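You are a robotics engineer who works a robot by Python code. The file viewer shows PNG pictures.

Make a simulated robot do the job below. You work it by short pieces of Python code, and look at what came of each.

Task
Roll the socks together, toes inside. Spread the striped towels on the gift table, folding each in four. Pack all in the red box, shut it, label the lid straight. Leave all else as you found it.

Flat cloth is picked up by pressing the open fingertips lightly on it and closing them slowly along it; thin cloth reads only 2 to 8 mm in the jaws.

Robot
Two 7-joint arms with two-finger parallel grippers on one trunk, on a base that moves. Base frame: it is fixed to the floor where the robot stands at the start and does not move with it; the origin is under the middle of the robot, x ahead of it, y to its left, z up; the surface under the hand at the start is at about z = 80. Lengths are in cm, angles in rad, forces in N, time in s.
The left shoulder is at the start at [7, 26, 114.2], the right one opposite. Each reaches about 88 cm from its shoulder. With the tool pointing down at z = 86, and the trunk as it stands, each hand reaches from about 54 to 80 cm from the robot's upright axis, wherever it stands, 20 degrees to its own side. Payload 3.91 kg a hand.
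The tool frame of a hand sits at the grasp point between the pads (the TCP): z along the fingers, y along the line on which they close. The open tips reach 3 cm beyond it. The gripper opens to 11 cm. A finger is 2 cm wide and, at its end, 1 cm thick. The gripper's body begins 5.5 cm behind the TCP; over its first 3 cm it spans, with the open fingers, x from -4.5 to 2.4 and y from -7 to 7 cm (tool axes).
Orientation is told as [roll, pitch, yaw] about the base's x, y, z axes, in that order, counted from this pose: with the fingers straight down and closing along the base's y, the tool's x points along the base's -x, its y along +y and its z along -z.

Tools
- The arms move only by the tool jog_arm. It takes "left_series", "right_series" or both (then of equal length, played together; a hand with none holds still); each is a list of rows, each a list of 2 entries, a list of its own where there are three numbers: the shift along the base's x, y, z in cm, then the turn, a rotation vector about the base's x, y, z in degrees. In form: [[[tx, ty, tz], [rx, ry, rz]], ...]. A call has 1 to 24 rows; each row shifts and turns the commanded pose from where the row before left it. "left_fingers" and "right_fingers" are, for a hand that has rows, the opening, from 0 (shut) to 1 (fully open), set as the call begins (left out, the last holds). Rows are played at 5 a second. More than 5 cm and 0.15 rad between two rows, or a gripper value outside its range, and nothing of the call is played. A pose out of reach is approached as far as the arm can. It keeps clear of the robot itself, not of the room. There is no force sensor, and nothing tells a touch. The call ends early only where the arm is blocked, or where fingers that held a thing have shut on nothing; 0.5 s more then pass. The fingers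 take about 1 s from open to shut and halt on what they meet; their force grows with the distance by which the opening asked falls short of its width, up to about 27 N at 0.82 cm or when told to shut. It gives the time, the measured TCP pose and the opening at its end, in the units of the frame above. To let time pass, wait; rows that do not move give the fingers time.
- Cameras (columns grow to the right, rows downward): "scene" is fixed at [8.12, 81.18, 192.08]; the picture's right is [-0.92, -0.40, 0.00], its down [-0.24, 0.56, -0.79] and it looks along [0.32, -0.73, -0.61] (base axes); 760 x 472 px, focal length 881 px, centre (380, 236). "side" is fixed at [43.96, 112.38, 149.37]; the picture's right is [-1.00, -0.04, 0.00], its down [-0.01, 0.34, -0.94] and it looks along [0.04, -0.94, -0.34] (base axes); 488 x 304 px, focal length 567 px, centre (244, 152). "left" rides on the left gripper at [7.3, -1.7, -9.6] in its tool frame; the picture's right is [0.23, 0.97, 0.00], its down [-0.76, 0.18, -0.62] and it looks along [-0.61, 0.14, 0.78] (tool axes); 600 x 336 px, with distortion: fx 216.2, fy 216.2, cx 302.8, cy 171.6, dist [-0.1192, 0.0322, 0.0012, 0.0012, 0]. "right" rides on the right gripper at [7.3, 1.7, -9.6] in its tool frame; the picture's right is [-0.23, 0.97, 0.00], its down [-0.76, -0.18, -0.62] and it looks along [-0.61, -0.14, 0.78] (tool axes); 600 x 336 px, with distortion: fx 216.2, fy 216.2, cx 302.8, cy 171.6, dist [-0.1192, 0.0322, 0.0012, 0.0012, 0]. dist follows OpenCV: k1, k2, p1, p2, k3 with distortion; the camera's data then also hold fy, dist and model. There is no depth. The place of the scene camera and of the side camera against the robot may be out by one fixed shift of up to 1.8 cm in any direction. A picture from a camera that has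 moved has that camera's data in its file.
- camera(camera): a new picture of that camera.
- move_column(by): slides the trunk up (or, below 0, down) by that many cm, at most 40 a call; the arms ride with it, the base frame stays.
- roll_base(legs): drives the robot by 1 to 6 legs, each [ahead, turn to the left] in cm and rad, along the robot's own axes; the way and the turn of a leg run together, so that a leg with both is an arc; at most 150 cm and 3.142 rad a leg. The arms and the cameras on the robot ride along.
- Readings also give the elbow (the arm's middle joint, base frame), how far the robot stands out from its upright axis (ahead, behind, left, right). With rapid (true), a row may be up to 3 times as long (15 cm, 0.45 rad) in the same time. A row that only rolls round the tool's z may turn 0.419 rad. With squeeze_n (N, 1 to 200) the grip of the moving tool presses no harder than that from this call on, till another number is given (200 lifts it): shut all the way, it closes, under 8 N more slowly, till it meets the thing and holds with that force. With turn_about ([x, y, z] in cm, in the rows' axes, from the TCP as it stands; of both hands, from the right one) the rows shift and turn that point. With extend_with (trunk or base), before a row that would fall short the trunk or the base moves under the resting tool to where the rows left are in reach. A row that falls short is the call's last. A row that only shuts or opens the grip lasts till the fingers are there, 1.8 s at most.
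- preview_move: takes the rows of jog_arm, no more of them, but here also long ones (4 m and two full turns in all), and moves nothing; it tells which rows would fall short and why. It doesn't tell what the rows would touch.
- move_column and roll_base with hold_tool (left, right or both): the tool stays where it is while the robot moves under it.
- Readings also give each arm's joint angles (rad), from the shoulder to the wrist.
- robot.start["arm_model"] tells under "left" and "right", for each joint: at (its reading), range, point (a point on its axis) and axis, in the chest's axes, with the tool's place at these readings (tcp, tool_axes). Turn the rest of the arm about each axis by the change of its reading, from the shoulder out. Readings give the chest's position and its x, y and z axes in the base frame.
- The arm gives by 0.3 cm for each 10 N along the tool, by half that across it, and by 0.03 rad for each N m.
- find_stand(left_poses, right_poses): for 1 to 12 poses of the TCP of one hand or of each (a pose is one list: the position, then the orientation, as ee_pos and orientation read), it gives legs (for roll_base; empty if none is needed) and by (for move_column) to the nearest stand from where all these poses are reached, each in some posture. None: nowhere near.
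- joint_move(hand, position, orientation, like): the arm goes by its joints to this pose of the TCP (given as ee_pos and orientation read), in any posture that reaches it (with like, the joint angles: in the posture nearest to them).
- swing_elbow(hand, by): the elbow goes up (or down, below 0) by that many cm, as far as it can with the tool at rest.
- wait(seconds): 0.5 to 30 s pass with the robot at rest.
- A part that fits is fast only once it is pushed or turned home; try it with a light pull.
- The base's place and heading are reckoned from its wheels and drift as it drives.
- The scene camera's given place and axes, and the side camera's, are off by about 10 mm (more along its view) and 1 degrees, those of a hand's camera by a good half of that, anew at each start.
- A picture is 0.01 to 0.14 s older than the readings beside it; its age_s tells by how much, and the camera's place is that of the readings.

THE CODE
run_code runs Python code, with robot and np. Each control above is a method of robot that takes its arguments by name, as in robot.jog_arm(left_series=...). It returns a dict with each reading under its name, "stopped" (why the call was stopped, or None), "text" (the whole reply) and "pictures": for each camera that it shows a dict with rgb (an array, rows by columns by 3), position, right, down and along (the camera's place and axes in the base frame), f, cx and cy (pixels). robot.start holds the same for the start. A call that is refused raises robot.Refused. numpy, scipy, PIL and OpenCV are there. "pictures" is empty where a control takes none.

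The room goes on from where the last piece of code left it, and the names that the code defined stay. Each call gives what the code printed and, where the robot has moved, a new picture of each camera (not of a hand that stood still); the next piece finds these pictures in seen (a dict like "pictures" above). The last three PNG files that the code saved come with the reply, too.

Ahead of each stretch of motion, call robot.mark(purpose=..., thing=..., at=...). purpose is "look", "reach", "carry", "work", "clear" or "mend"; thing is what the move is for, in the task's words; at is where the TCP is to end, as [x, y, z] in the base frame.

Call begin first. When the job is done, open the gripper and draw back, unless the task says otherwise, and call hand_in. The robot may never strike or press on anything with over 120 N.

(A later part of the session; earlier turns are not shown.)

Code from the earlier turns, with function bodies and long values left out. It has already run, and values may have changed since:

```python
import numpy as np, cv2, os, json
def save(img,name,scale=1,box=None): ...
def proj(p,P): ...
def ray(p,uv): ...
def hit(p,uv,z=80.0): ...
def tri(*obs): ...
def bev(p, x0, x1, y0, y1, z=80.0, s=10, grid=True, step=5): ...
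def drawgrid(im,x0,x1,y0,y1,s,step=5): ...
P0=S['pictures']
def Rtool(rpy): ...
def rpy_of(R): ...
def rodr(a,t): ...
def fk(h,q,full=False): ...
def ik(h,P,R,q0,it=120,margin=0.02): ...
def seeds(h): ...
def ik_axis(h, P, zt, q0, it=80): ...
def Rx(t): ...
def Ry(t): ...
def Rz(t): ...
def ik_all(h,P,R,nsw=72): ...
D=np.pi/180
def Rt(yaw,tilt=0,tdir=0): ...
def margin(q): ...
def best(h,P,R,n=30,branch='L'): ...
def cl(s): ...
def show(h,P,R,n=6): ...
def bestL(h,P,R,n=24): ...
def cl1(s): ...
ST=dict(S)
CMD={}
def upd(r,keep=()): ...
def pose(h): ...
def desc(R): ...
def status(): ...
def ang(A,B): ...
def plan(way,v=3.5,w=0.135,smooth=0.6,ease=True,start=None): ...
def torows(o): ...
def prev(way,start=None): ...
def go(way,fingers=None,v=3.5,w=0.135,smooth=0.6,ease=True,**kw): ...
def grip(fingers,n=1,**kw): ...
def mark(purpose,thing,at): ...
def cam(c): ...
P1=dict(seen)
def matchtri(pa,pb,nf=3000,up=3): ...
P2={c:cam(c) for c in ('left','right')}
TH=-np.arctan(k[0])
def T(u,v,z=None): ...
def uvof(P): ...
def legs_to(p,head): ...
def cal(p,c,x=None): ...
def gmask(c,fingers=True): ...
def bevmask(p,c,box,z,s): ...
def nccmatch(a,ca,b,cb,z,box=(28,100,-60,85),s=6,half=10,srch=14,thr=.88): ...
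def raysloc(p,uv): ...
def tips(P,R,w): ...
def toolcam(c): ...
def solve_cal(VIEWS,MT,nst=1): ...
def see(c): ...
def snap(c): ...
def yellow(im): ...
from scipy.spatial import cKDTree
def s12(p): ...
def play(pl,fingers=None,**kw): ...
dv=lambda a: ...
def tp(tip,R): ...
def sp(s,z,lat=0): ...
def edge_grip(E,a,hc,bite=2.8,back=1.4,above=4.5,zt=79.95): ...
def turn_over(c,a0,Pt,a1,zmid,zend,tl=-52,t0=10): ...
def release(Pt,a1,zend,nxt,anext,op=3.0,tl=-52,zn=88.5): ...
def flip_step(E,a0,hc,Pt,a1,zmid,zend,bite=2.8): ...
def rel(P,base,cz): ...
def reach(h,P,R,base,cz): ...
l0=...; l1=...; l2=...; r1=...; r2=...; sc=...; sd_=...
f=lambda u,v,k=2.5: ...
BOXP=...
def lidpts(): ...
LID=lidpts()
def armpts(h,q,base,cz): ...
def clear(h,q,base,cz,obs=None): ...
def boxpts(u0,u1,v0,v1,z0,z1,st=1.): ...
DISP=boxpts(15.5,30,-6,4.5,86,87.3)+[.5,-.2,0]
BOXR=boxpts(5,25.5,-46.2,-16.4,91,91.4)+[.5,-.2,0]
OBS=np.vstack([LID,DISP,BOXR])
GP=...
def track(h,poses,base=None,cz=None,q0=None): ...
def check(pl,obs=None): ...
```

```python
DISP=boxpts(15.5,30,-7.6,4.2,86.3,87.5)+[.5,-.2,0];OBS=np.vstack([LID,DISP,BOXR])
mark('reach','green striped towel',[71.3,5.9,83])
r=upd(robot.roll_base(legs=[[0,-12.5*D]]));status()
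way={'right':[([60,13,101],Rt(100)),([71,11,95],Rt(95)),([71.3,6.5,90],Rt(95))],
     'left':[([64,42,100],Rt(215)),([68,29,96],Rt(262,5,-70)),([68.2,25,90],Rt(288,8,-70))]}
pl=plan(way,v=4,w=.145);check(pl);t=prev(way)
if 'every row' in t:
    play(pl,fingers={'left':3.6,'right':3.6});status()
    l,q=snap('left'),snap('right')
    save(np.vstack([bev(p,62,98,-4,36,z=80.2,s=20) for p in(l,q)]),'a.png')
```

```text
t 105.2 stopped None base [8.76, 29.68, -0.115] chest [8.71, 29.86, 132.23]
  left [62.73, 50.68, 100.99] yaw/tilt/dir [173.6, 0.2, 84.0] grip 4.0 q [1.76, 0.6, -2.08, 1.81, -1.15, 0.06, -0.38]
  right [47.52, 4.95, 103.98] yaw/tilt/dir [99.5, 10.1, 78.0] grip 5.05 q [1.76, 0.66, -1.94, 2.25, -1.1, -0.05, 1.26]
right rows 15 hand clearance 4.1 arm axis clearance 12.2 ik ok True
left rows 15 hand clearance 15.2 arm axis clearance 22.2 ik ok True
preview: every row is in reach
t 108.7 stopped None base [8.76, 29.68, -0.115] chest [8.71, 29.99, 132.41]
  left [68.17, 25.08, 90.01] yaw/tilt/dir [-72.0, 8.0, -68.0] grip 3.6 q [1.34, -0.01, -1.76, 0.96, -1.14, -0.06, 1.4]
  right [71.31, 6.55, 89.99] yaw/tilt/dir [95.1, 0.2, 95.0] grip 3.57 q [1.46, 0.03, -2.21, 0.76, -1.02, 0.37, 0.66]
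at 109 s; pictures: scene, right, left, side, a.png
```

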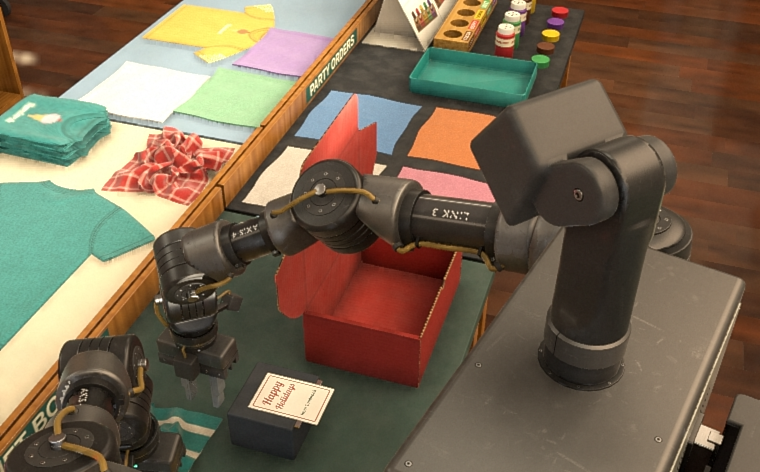

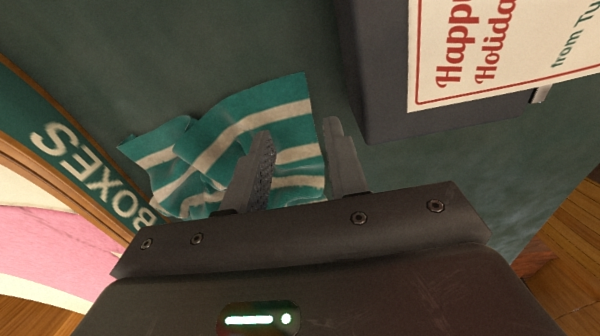

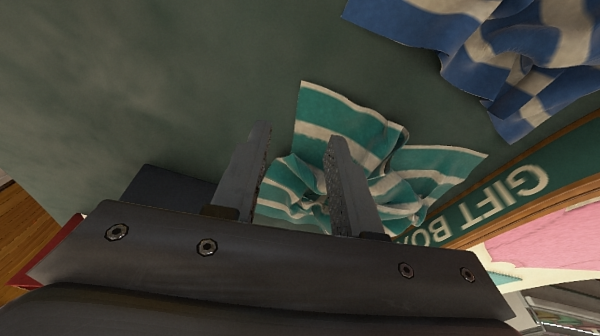

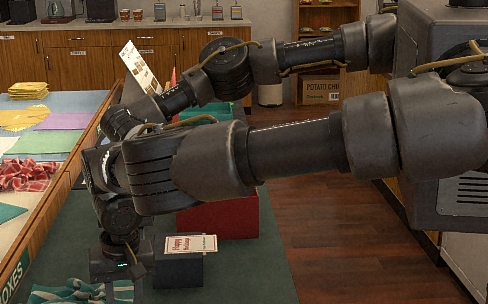

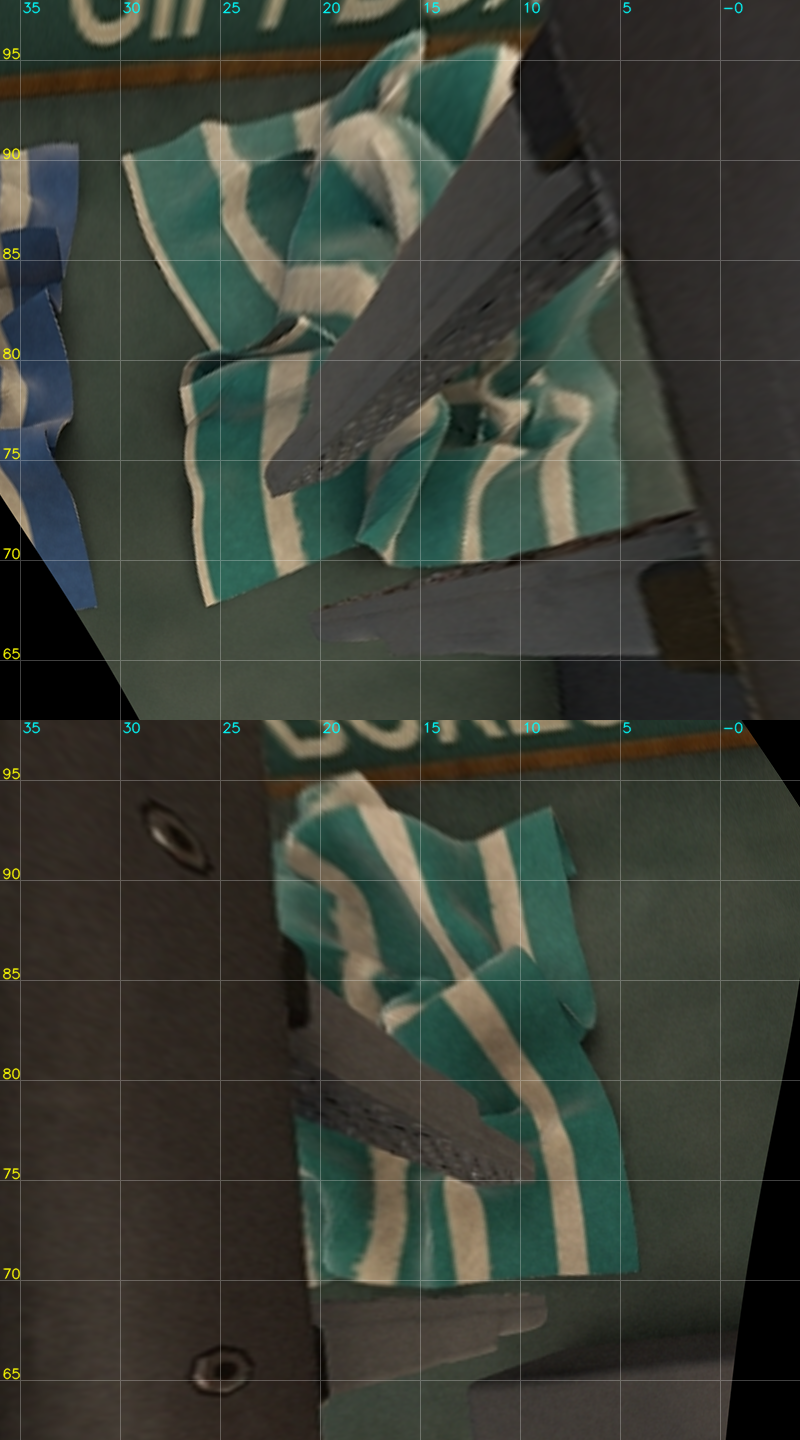

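```python
ZT=79.85
def pinch(tg,v=1.8,sq=7.9,above=2.0):
    "tg: {hand:(xy,R,ztip)}"
    way={h:[tp([*xy,z+above],R),tp([*xy,z],R)] for h,(xy,R,z) in tg.items()}
    go(way,v=[3,v],smooth=.4);print('press',{h:(pose(h)[0]-CMD[h][0]).round(2).tolist() for h in tg})
    grip({h:0 for h in tg},squeeze_n=sq)
    print('grip',{h:ST[h+'_grip_width'] for h in tg},'press',{h:(pose(h)[0]-CMD[h][0]).round(2).tolist() for h in tg})
    save(np.hstack([cam(h)['rgb'][20:240,170:430] for h in ('left','right') if h in tg]),'a.png',3)
pinch({'left':([69.0,24.35],Rt(290,8,-70),ZT+.14),'right':([71.1,5.87],Rt(92),ZT)})
```

```text
press {'left': [0.03, 0.13, 0.29], 'right': [0.01, 0.09, 0.26]}
grip {'left': 0.29, 'right': 0.09} press {'left': [0.05, 0.12, 0.3], 'right': [0.05, 0.09, 0.29]}
at 115 s; pictures: scene, right, left, side, a.png
```

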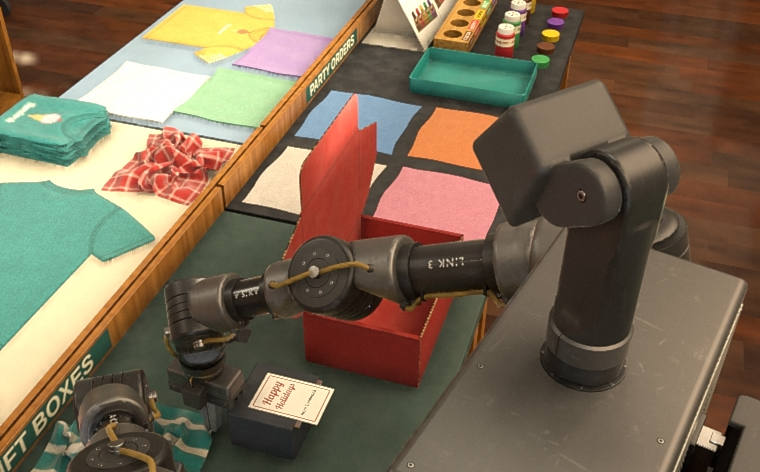

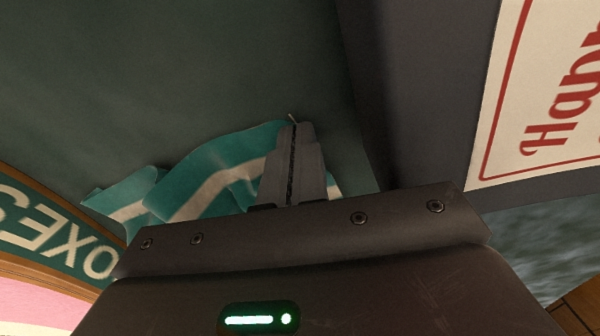

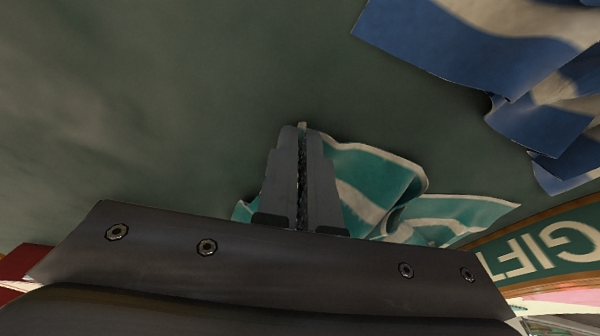

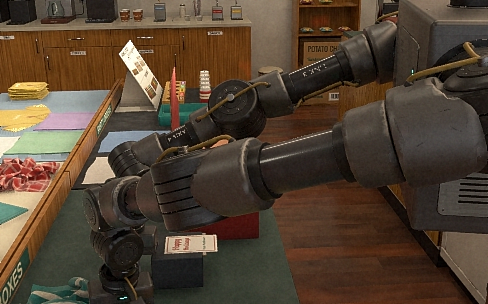

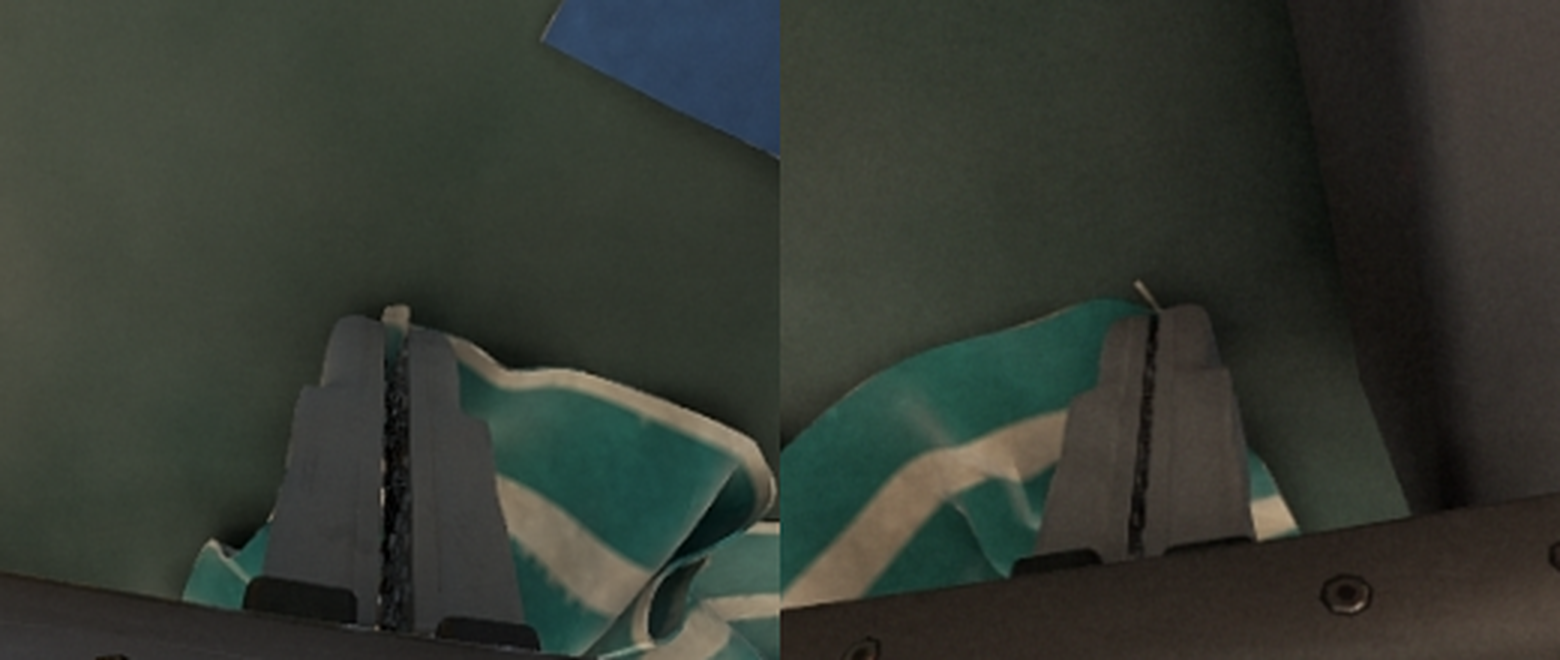

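```python
YR,YL=90+TH/D,270+TH/D
way={'right':[([71.2,8,95],Rt(94)),([70.5,13.5,108],Rt(YR)),(T(31,13,116),None)],
     'left':[([69,27.5,95],Rt(284,5,-70)),([68.5,34.5,108],Rt(YL)),(T(31,35,116),None)]}
pl=plan(way,v=3.2,smooth=1.2);check(pl);t=prev(way)
if 'every row' in t:
    mark('work','green striped towel',T(31,13,116))
    play(pl,fingers={'left':0,'right':0},squeeze_n=25);status()
    l,q=snap('left'),snap('right');save(l['rgb'],'a.png',2.5);save(q['rgb'],'b.png',2.5)
```

```text
right rows 13 hand clearance 0.9 arm axis clearance 5.8 ik ok True
left rows 13 hand clearance 12.2 arm axis clearance 19.4 ik ok True
preview: every row is in reach
t 118.3 stopped None base [8.76, 29.68, -0.115] chest [8.71, 30.02, 132.27]
  left [64.42, 38.17, 116.04] yaw/tilt/dir [-84.1, 0.1, -84.0] grip 0.29 q [2.05, 0.28, -2.02, 1.67, -1.22, 0.42, 1.57]
  right [66.62, 16.25, 116.1] yaw/tilt/dir [95.9, 0.4, -33.0] grip 0.03 q [2.0, 0.03, -2.06, 1.29, -1.23, 0.54, 1.03]
at 119 s; pictures: scene, right, left, side, a.png, b.png
```

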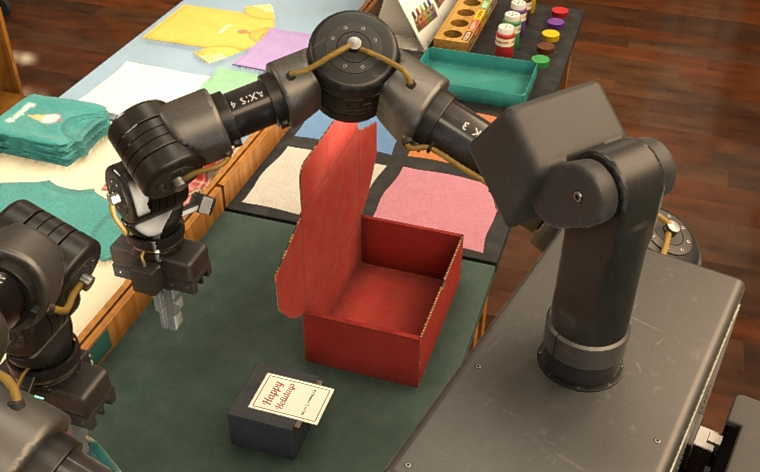

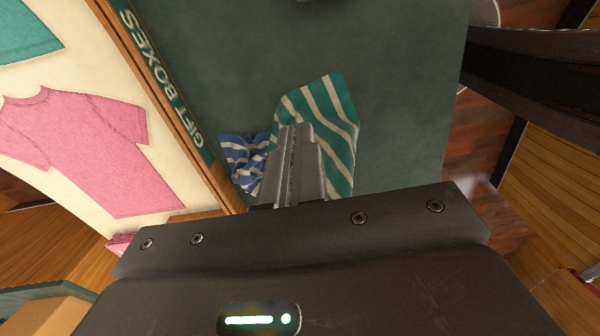

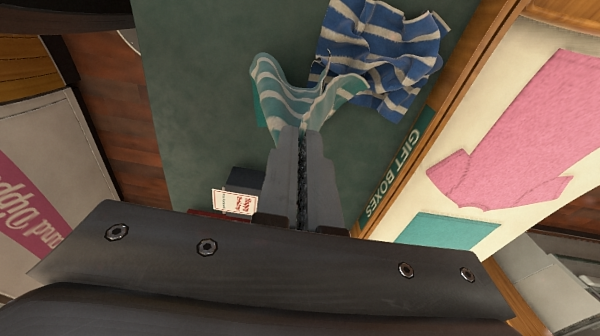

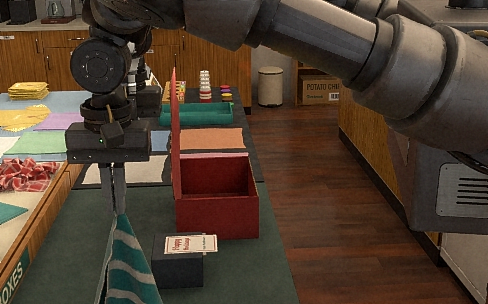

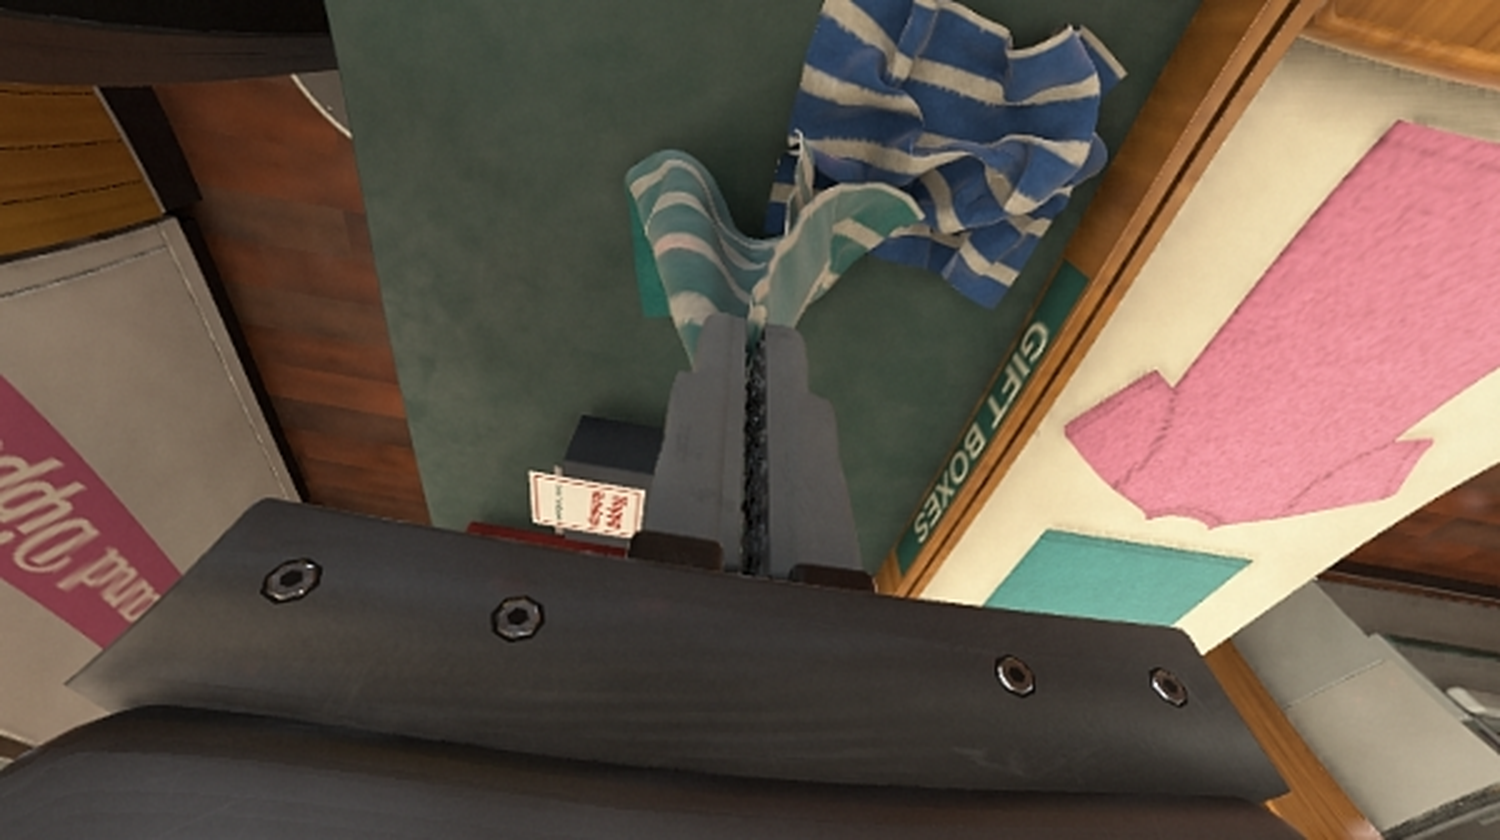

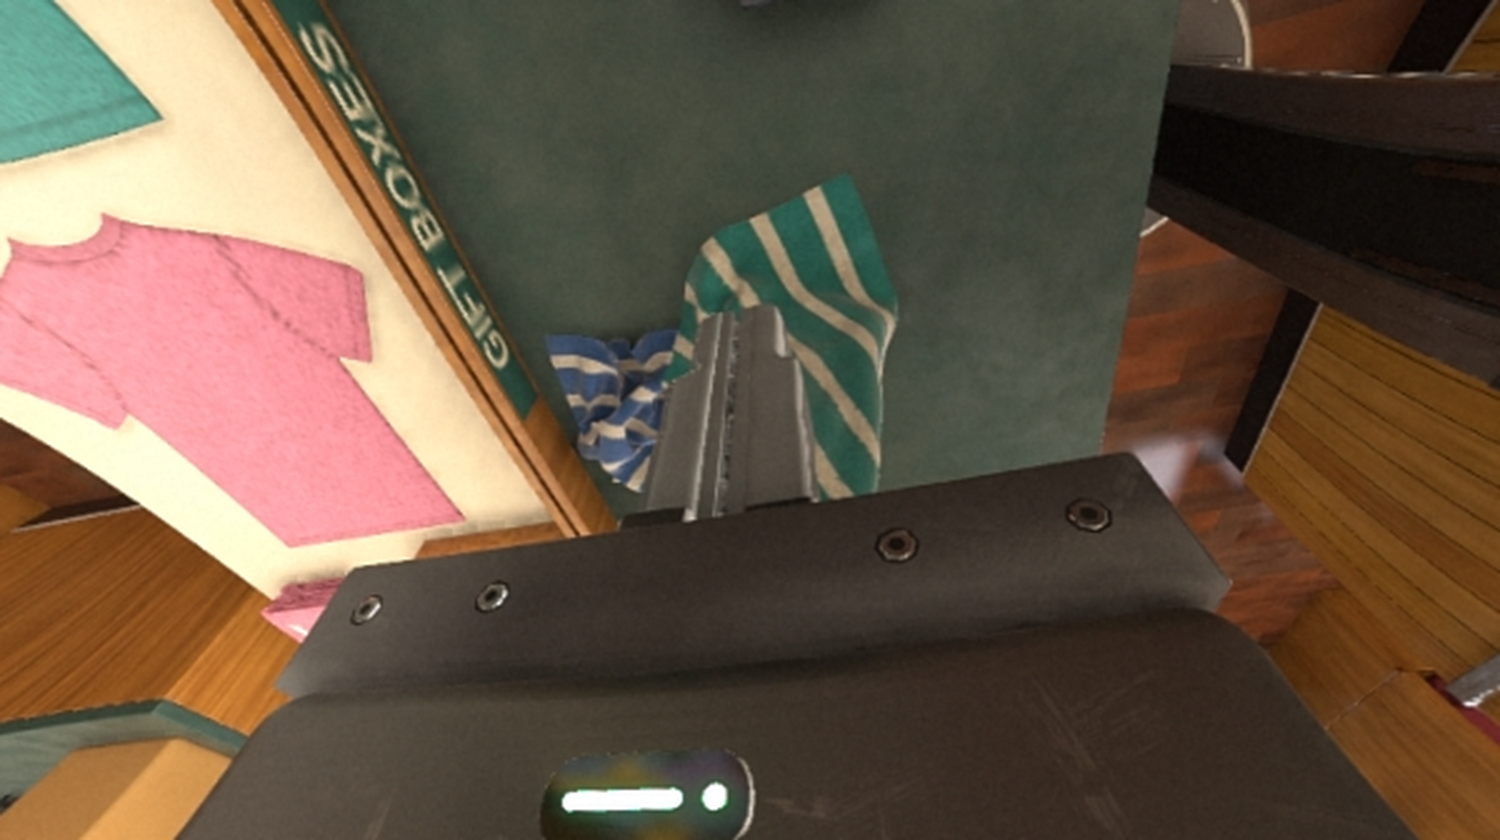

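```python
l,q=see('left'),see('right');sd=see('side')
save(l['rgb'],'a.png',9,(235,40,385,160));save(q['rgb'],'b.png',9,(245,60,375,205));save(sd['rgb'],'c.png',8,(80,195,200,304))
print('C',tri((l,f(645,315)),(q,f(850,175))),hit(q,f(850,175),80.1))
print('B?',tri((l,f(668,150)),(q,f(895,320))))
```

```text
C (array([59.69, 20.35, 79.67]), array([0.02, 0.02])) [59.72639736 20.24809834 80.1       ]
B? (array([57.07, 34.6 , 78.99]), array([1.3, 1.3]))
at 119 s; pictures: a.png, b.png, c.png
```

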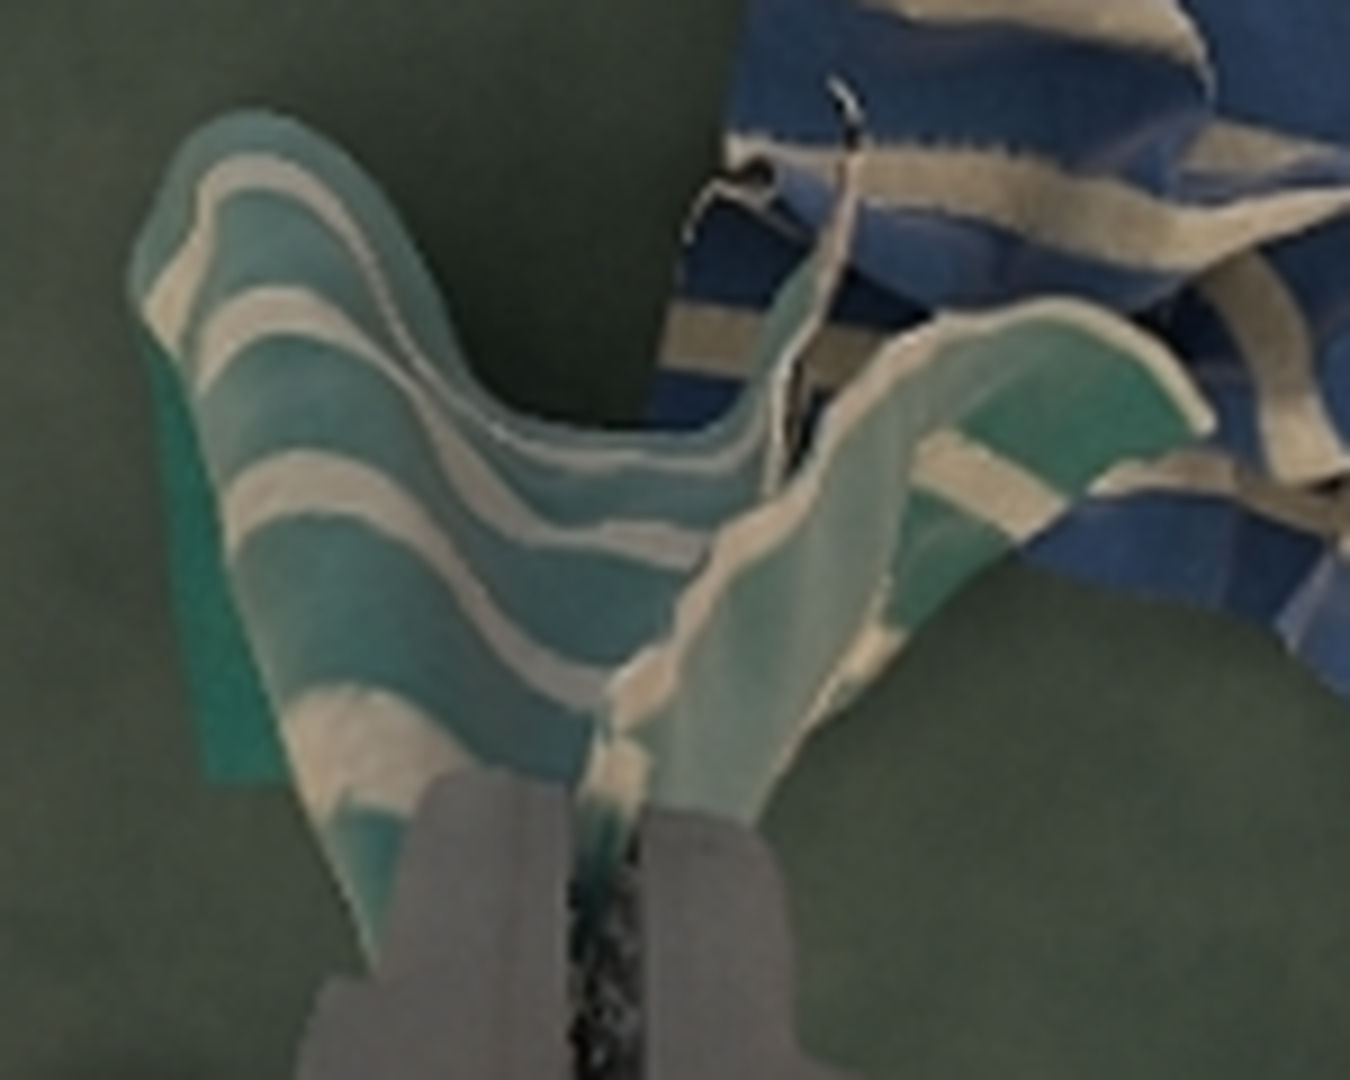

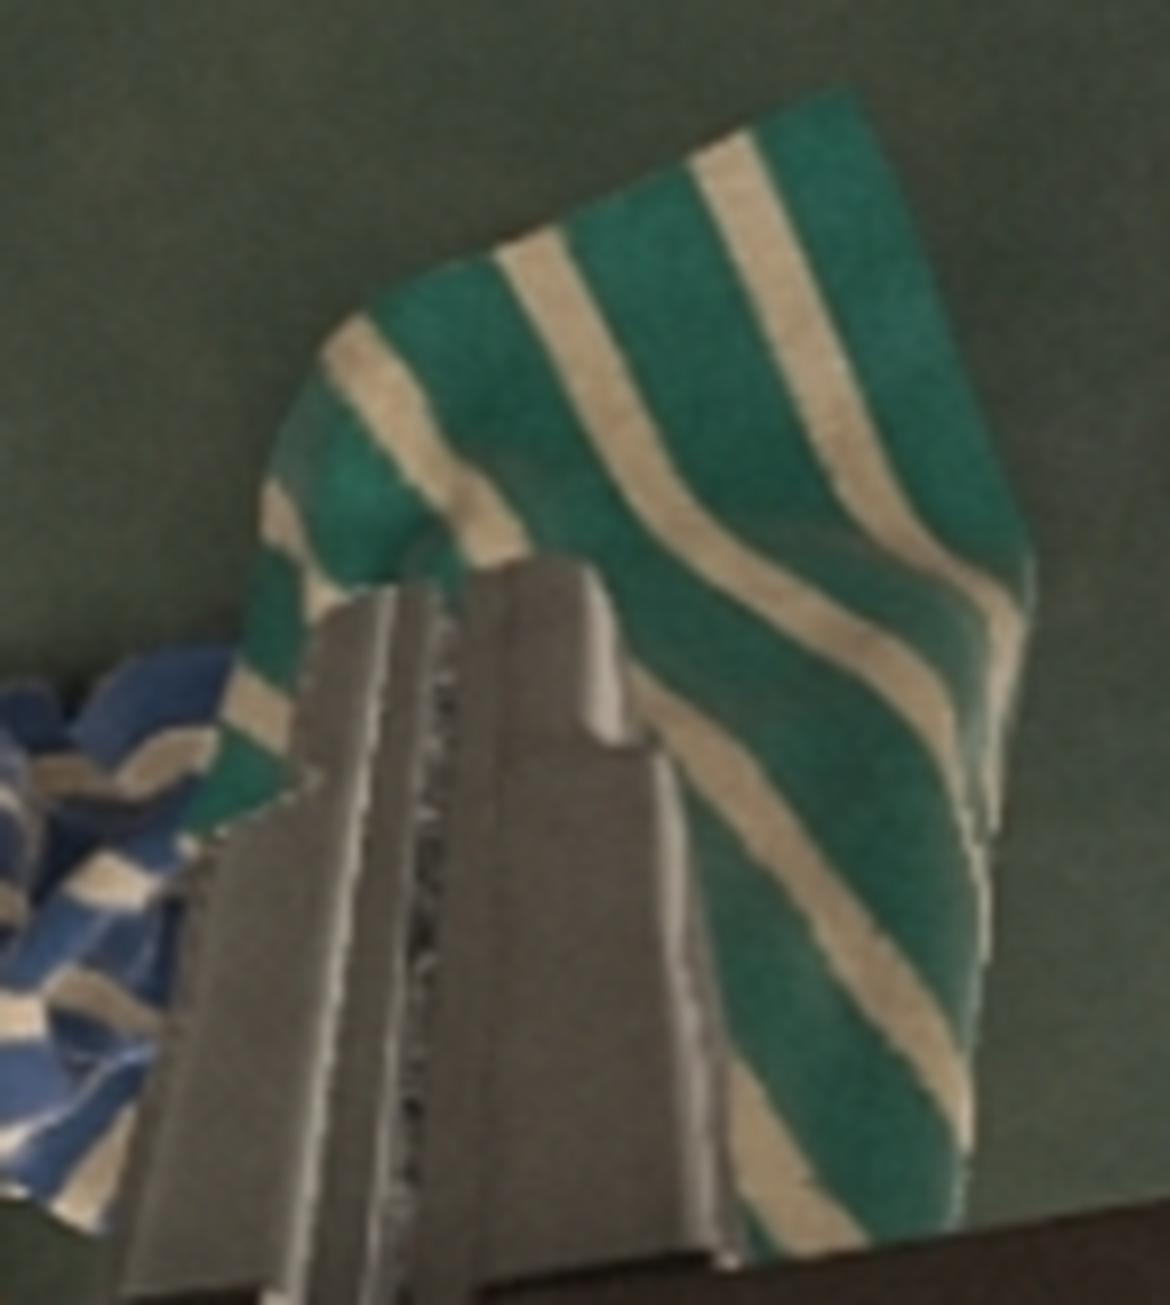

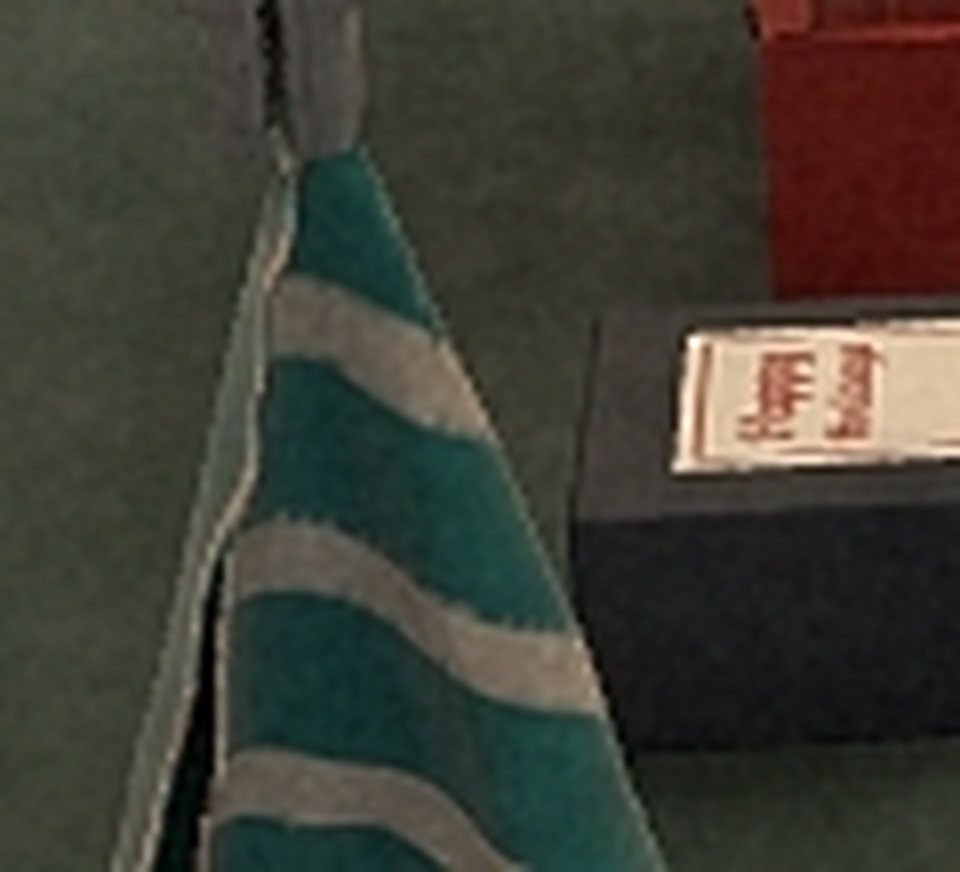

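```python
fl_=lambda u,v:(235+u/9-.5,40+v/9-.5);fr_=lambda u,v:(245+u/9-.5,60+v/9-.5)
for n,a,b in (('D',(1215,425),(185,845)),('far stripe5',(1045,525),(222,715)),('far stripe4',(855,680),(265,510)),('right edge ground',(128,270),(1035,560))):
    print(n,tri((l,fl_(*a)),(q,fr_(*b))))
pts=np.array([hit(q,fr_(*p),80.15) for p in ((850,85),(720,142),(528,238),(342,335))]);print(pts.round(1),np.linalg.norm(np.diff(pts,axis=0),axis=1))
A=pose('left')[0]+[0,0,-3]
for z in (83,85,87,89):
    B=hit(l,fl_(835,80),z);print('B',B.round(1),np.linalg.norm(B-A).round(1))
for p in ((250,110),(470,380),(650,435)): print([hit(l,fl_(*p),z).round(1).tolist() for z in (80.3,83,85)])
print([hit(l,fl_(1040,300),z).round(1).tolist() for z in (81,83,85)])
save(np.vstack([bev(p,45,92,10,60,z=80.3,s=14) for p in(l,q)]),'a.png')
```

```text
D (array([78.9 , 37.13, 82.11]), array([0.05, 0.05]))
far stripe5 (array([76.88, 33.6 , 81.36]), array([0.23, 0.23]))
far stripe4 (array([74.55, 28.34, 80.59]), array([0.36, 0.36]))
right edge ground (array([55.55, 32.27, 80.33]), array([0.07, 0.07]))
[[59.9 20.1 80.2]
 [62.9 21.  80.2]
 [67.5 22.6 80.2]
 [72.2 24.4 80.2]] [3.12951892 4.899057   5.0477332 ]
B [68.3 40.9 83. ] 30.4
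B [68.  41.1 85. ] 28.4
B [67.8 41.3 87. ] 26.4
B [67.5 41.5 89. ] 24.5
[[57.3, 36.2, 80.3], [57.6, 36.8, 83.0], [57.8, 37.2, 85.0]]
[[63.3, 32.2, 80.3], [63.2, 33.0, 83.0], [63.2, 33.6, 85.0]]
[[67.5, 32.3, 80.3], [67.2, 33.1, 83.0], [67.0, 33.6, 85.0]]
[[74.5, 38.1, 81.0], [73.9, 38.4, 83.0], [73.4, 38.7, 85.0]]
at 119 s; pictures: a.png
```

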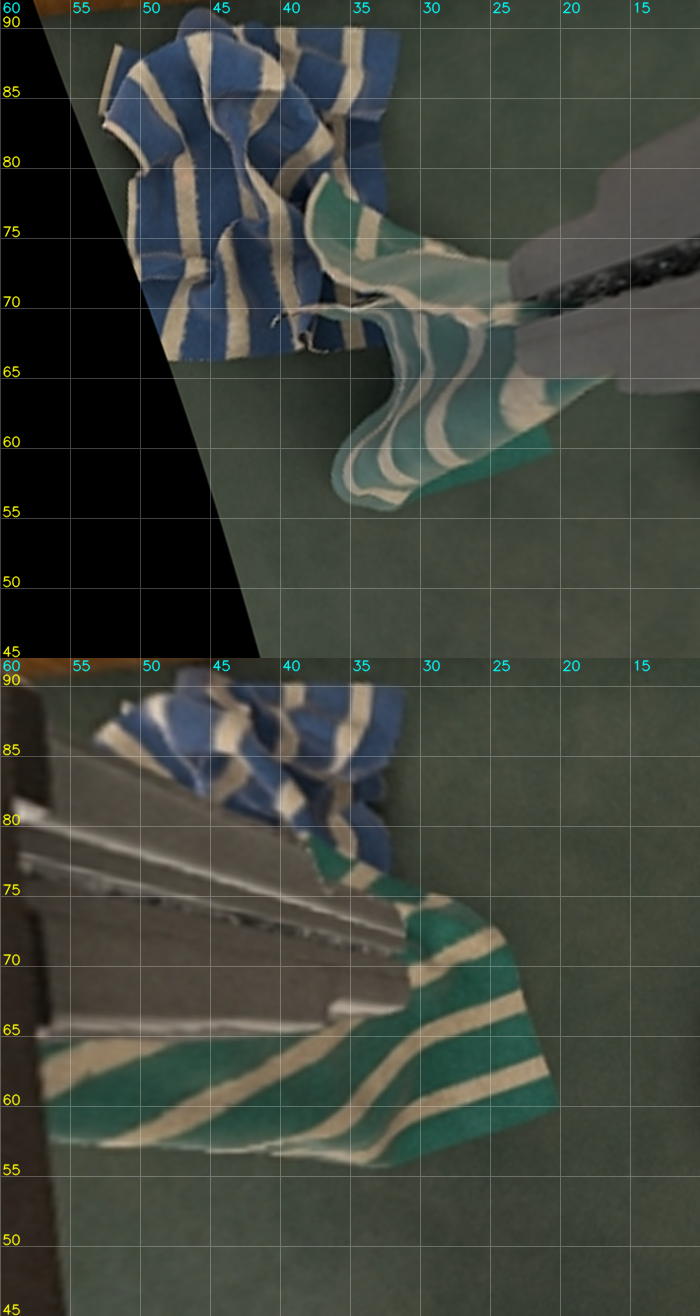

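```python
way={'left':[([54,33,116],None),([41,28,111],Rt(276))],'right':[([64,12,110],None),([62,12,103],Rt(110))]}
pl=plan(way,v=2.8,smooth=1.2);check(pl);t=prev(way)
if 'every row' in t:
    mark('mend','green striped towel',[41,28,111])
    play(pl,fingers={'left':0,'right':4.2});status()
    l,q=snap('left'),snap('right');save(q['rgb'],'b.png',2.5);save(np.vstack([bev(p,30,75,5,55,z=80.2,s=15) for p in(l,q)]),'a.png')
```

```text
left rows 11 hand clearance 32.5 arm axis clearance 41.2 ik ok True
right rows 11 hand clearance 8.4 arm axis clearance 18.6 ik ok True
preview: every row is in reach
t 124.7 stopped None base [8.76, 29.68, -0.115] chest [8.73, 29.97, 132.24]
  left [41.01, 28.09, 110.99] yaw/tilt/dir [-84.1, 0.1, 6.0] grip 0.29 q [1.96, -0.03, -1.76, 2.27, -1.17, 0.17, 2.52]
  right [61.96, 12.11, 103.02] yaw/tilt/dir [109.9, 0.2, -70.0] grip 4.18 q [1.82, 0.18, -2.12, 1.58, -1.06, 0.24, 0.93]
at 126 s; pictures: scene, right, left, side, b.png, a.png
```

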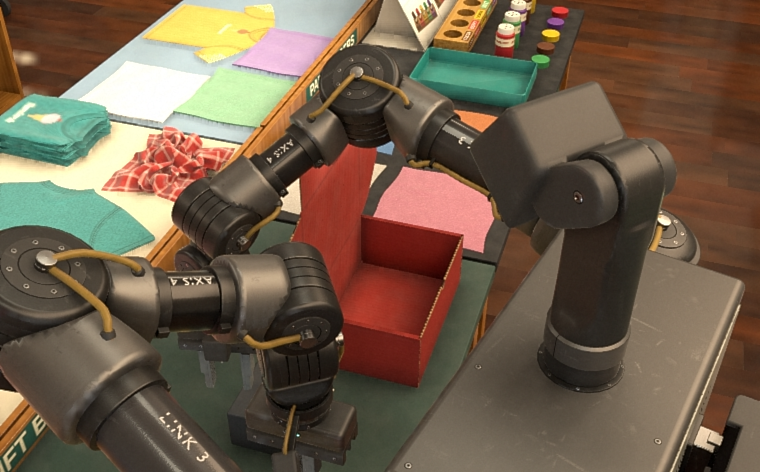

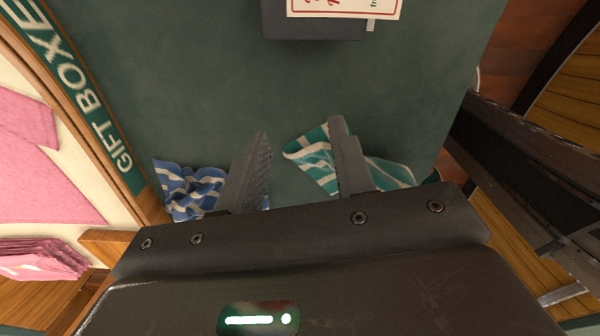

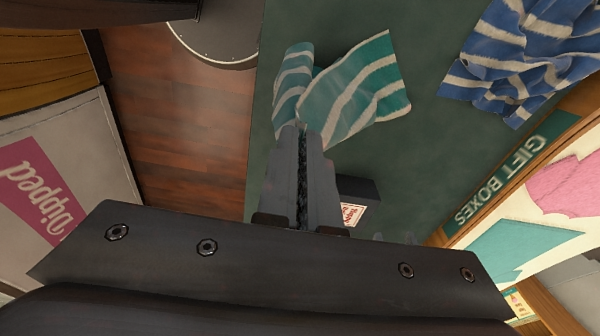

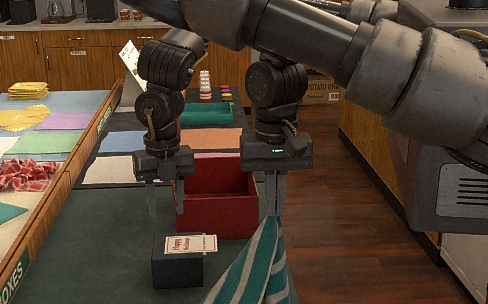

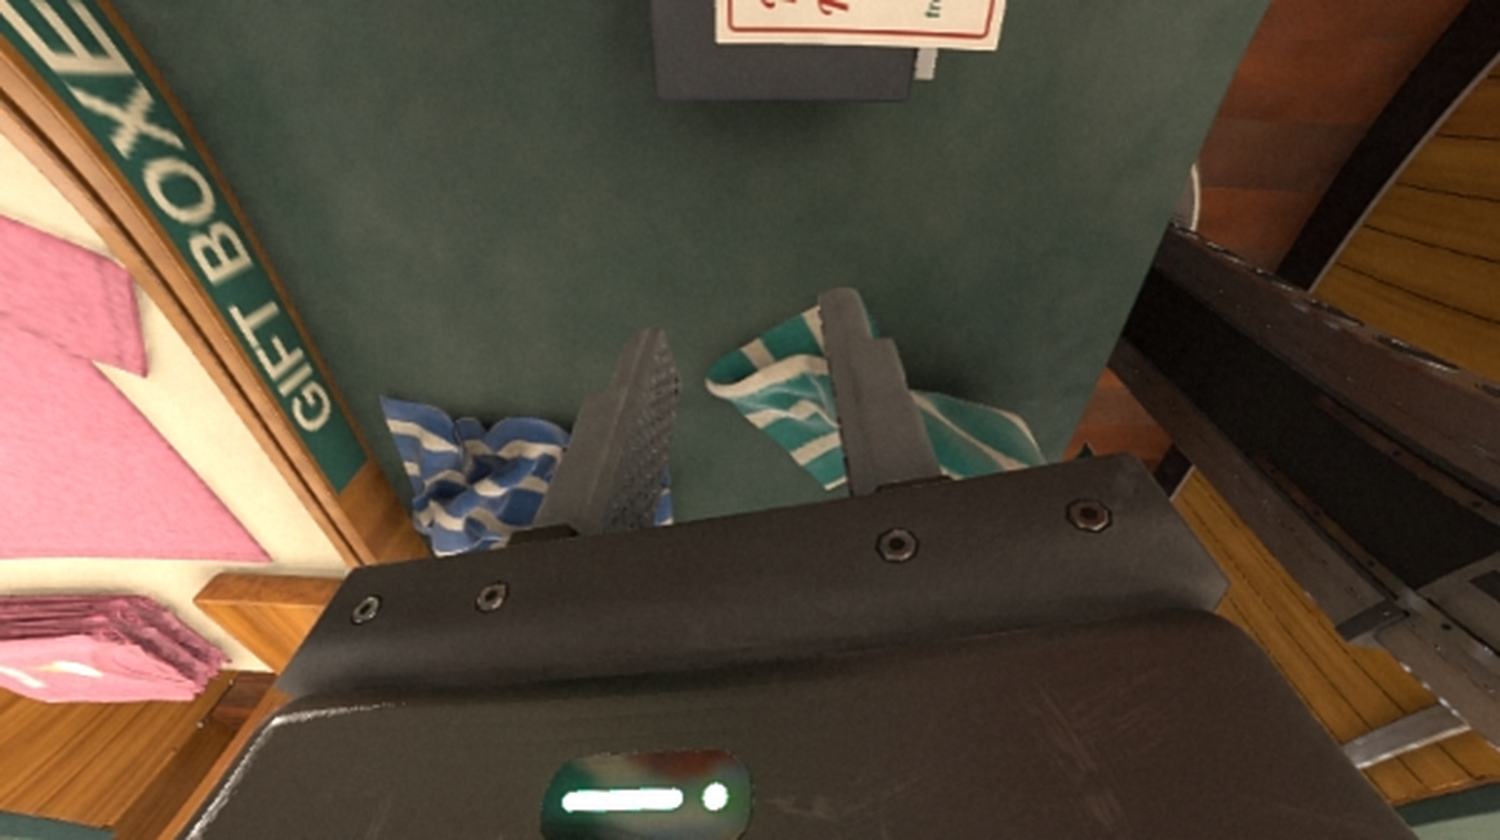

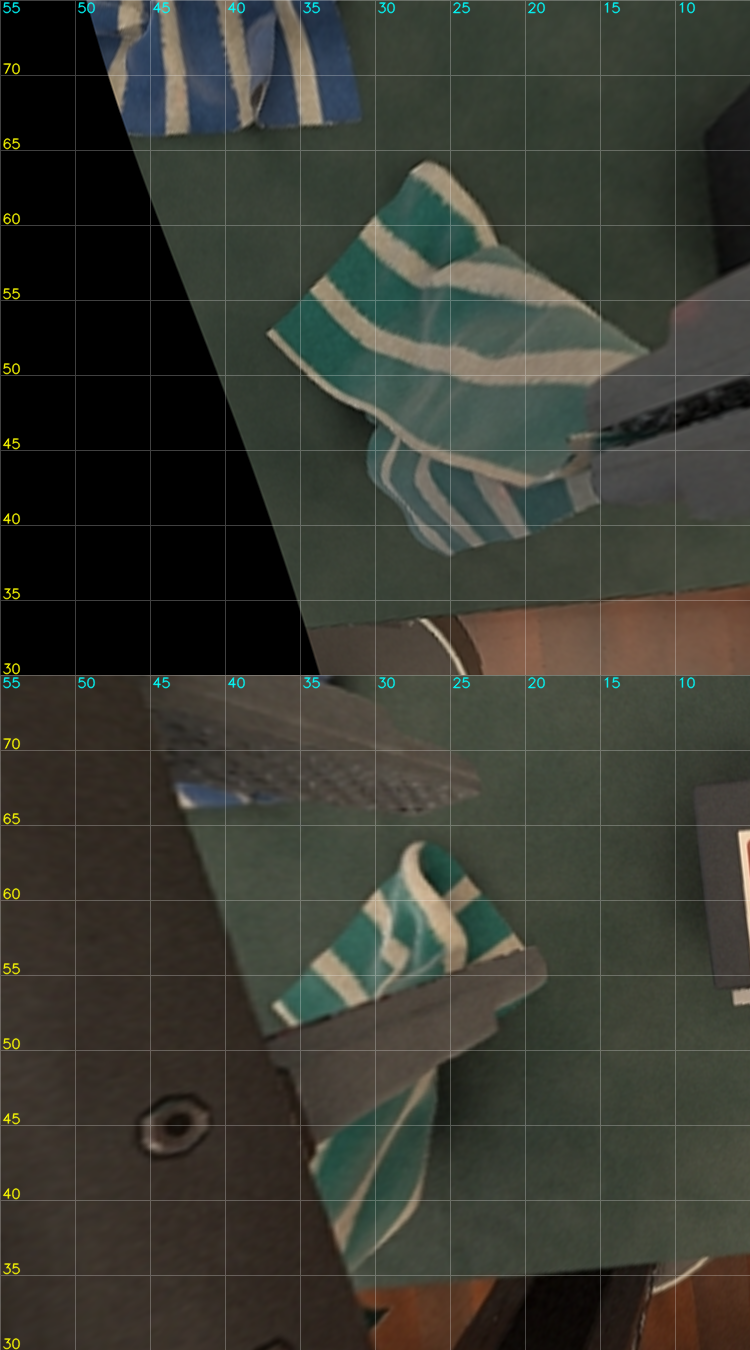

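```python
way={'left':[([46,24,121],Rt(245)),([48,22,127],Rt(200)),([48,31,121],Rt(190)),([47,48,107],Rt(188))],
     'right':[([63,8,106],Rt(115)),([63,7,107],None),([62,8,106],None),([60,14,100],Rt(130))]}
pl=plan(way,v=3,smooth=1.0);check(pl);t=prev(way)
```

```text
left rows 22 hand clearance 32.5 arm axis clearance 41.2 ik ok True
right rows 22 hand clearance 7.5 arm axis clearance 16.1 ik ok True
preview: every row is in reach
at 128 s; pictures: scene, side
```

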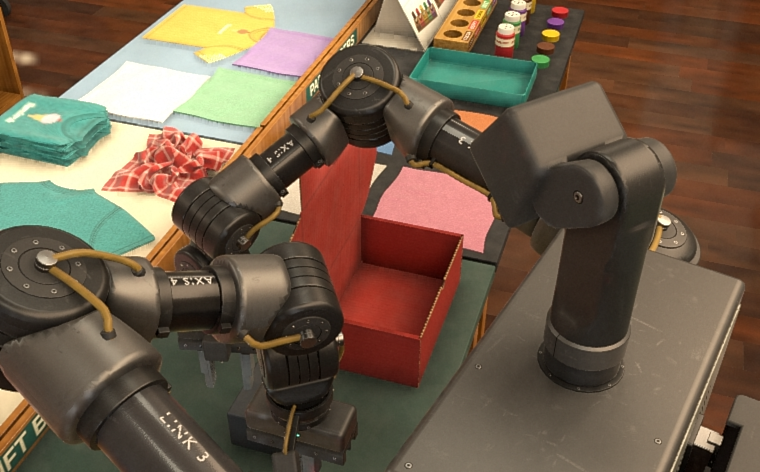

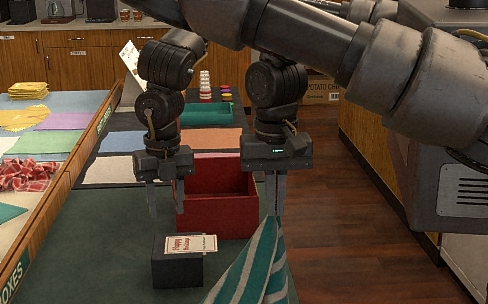

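```python
way={'left':[([45,25,121],Rt(245)),([47,24,127],Rt(200)),([47.5,32,121],Rt(190)),([47,48,107],Rt(188))]}
if 'every row' in prev(way):
    mark('mend','green striped towel',[47,48,107])
    go(way,v=3,smooth=1.0);status()
    l,q=snap('left'),snap('right');save(l['rgb'],'b.png',2.5);save(np.vstack([bev(p,30,75,5,65,z=80.2,s=15) for p in(l,q)]),'a.png')
```

```text
preview: every row is in reach
t 134.3 stopped None base [8.76, 29.68, -0.115] chest [8.72, 29.96, 132.21]
  left [46.97, 48.13, 106.99] yaw/tilt/dir [-171.8, 0.2, -127.0] grip 0.29 q [1.94, 0.56, -2.05, 2.48, -1.15, -0.01, 0.52]
  right [61.94, 12.1, 103.07] yaw/tilt/dir [109.9, 0.2, -70.0] grip 4.18 q [1.82, 0.18, -2.12, 1.58, -1.06, 0.24, 0.93]
at 135 s; pictures: scene, left, side, b.png, a.png
```

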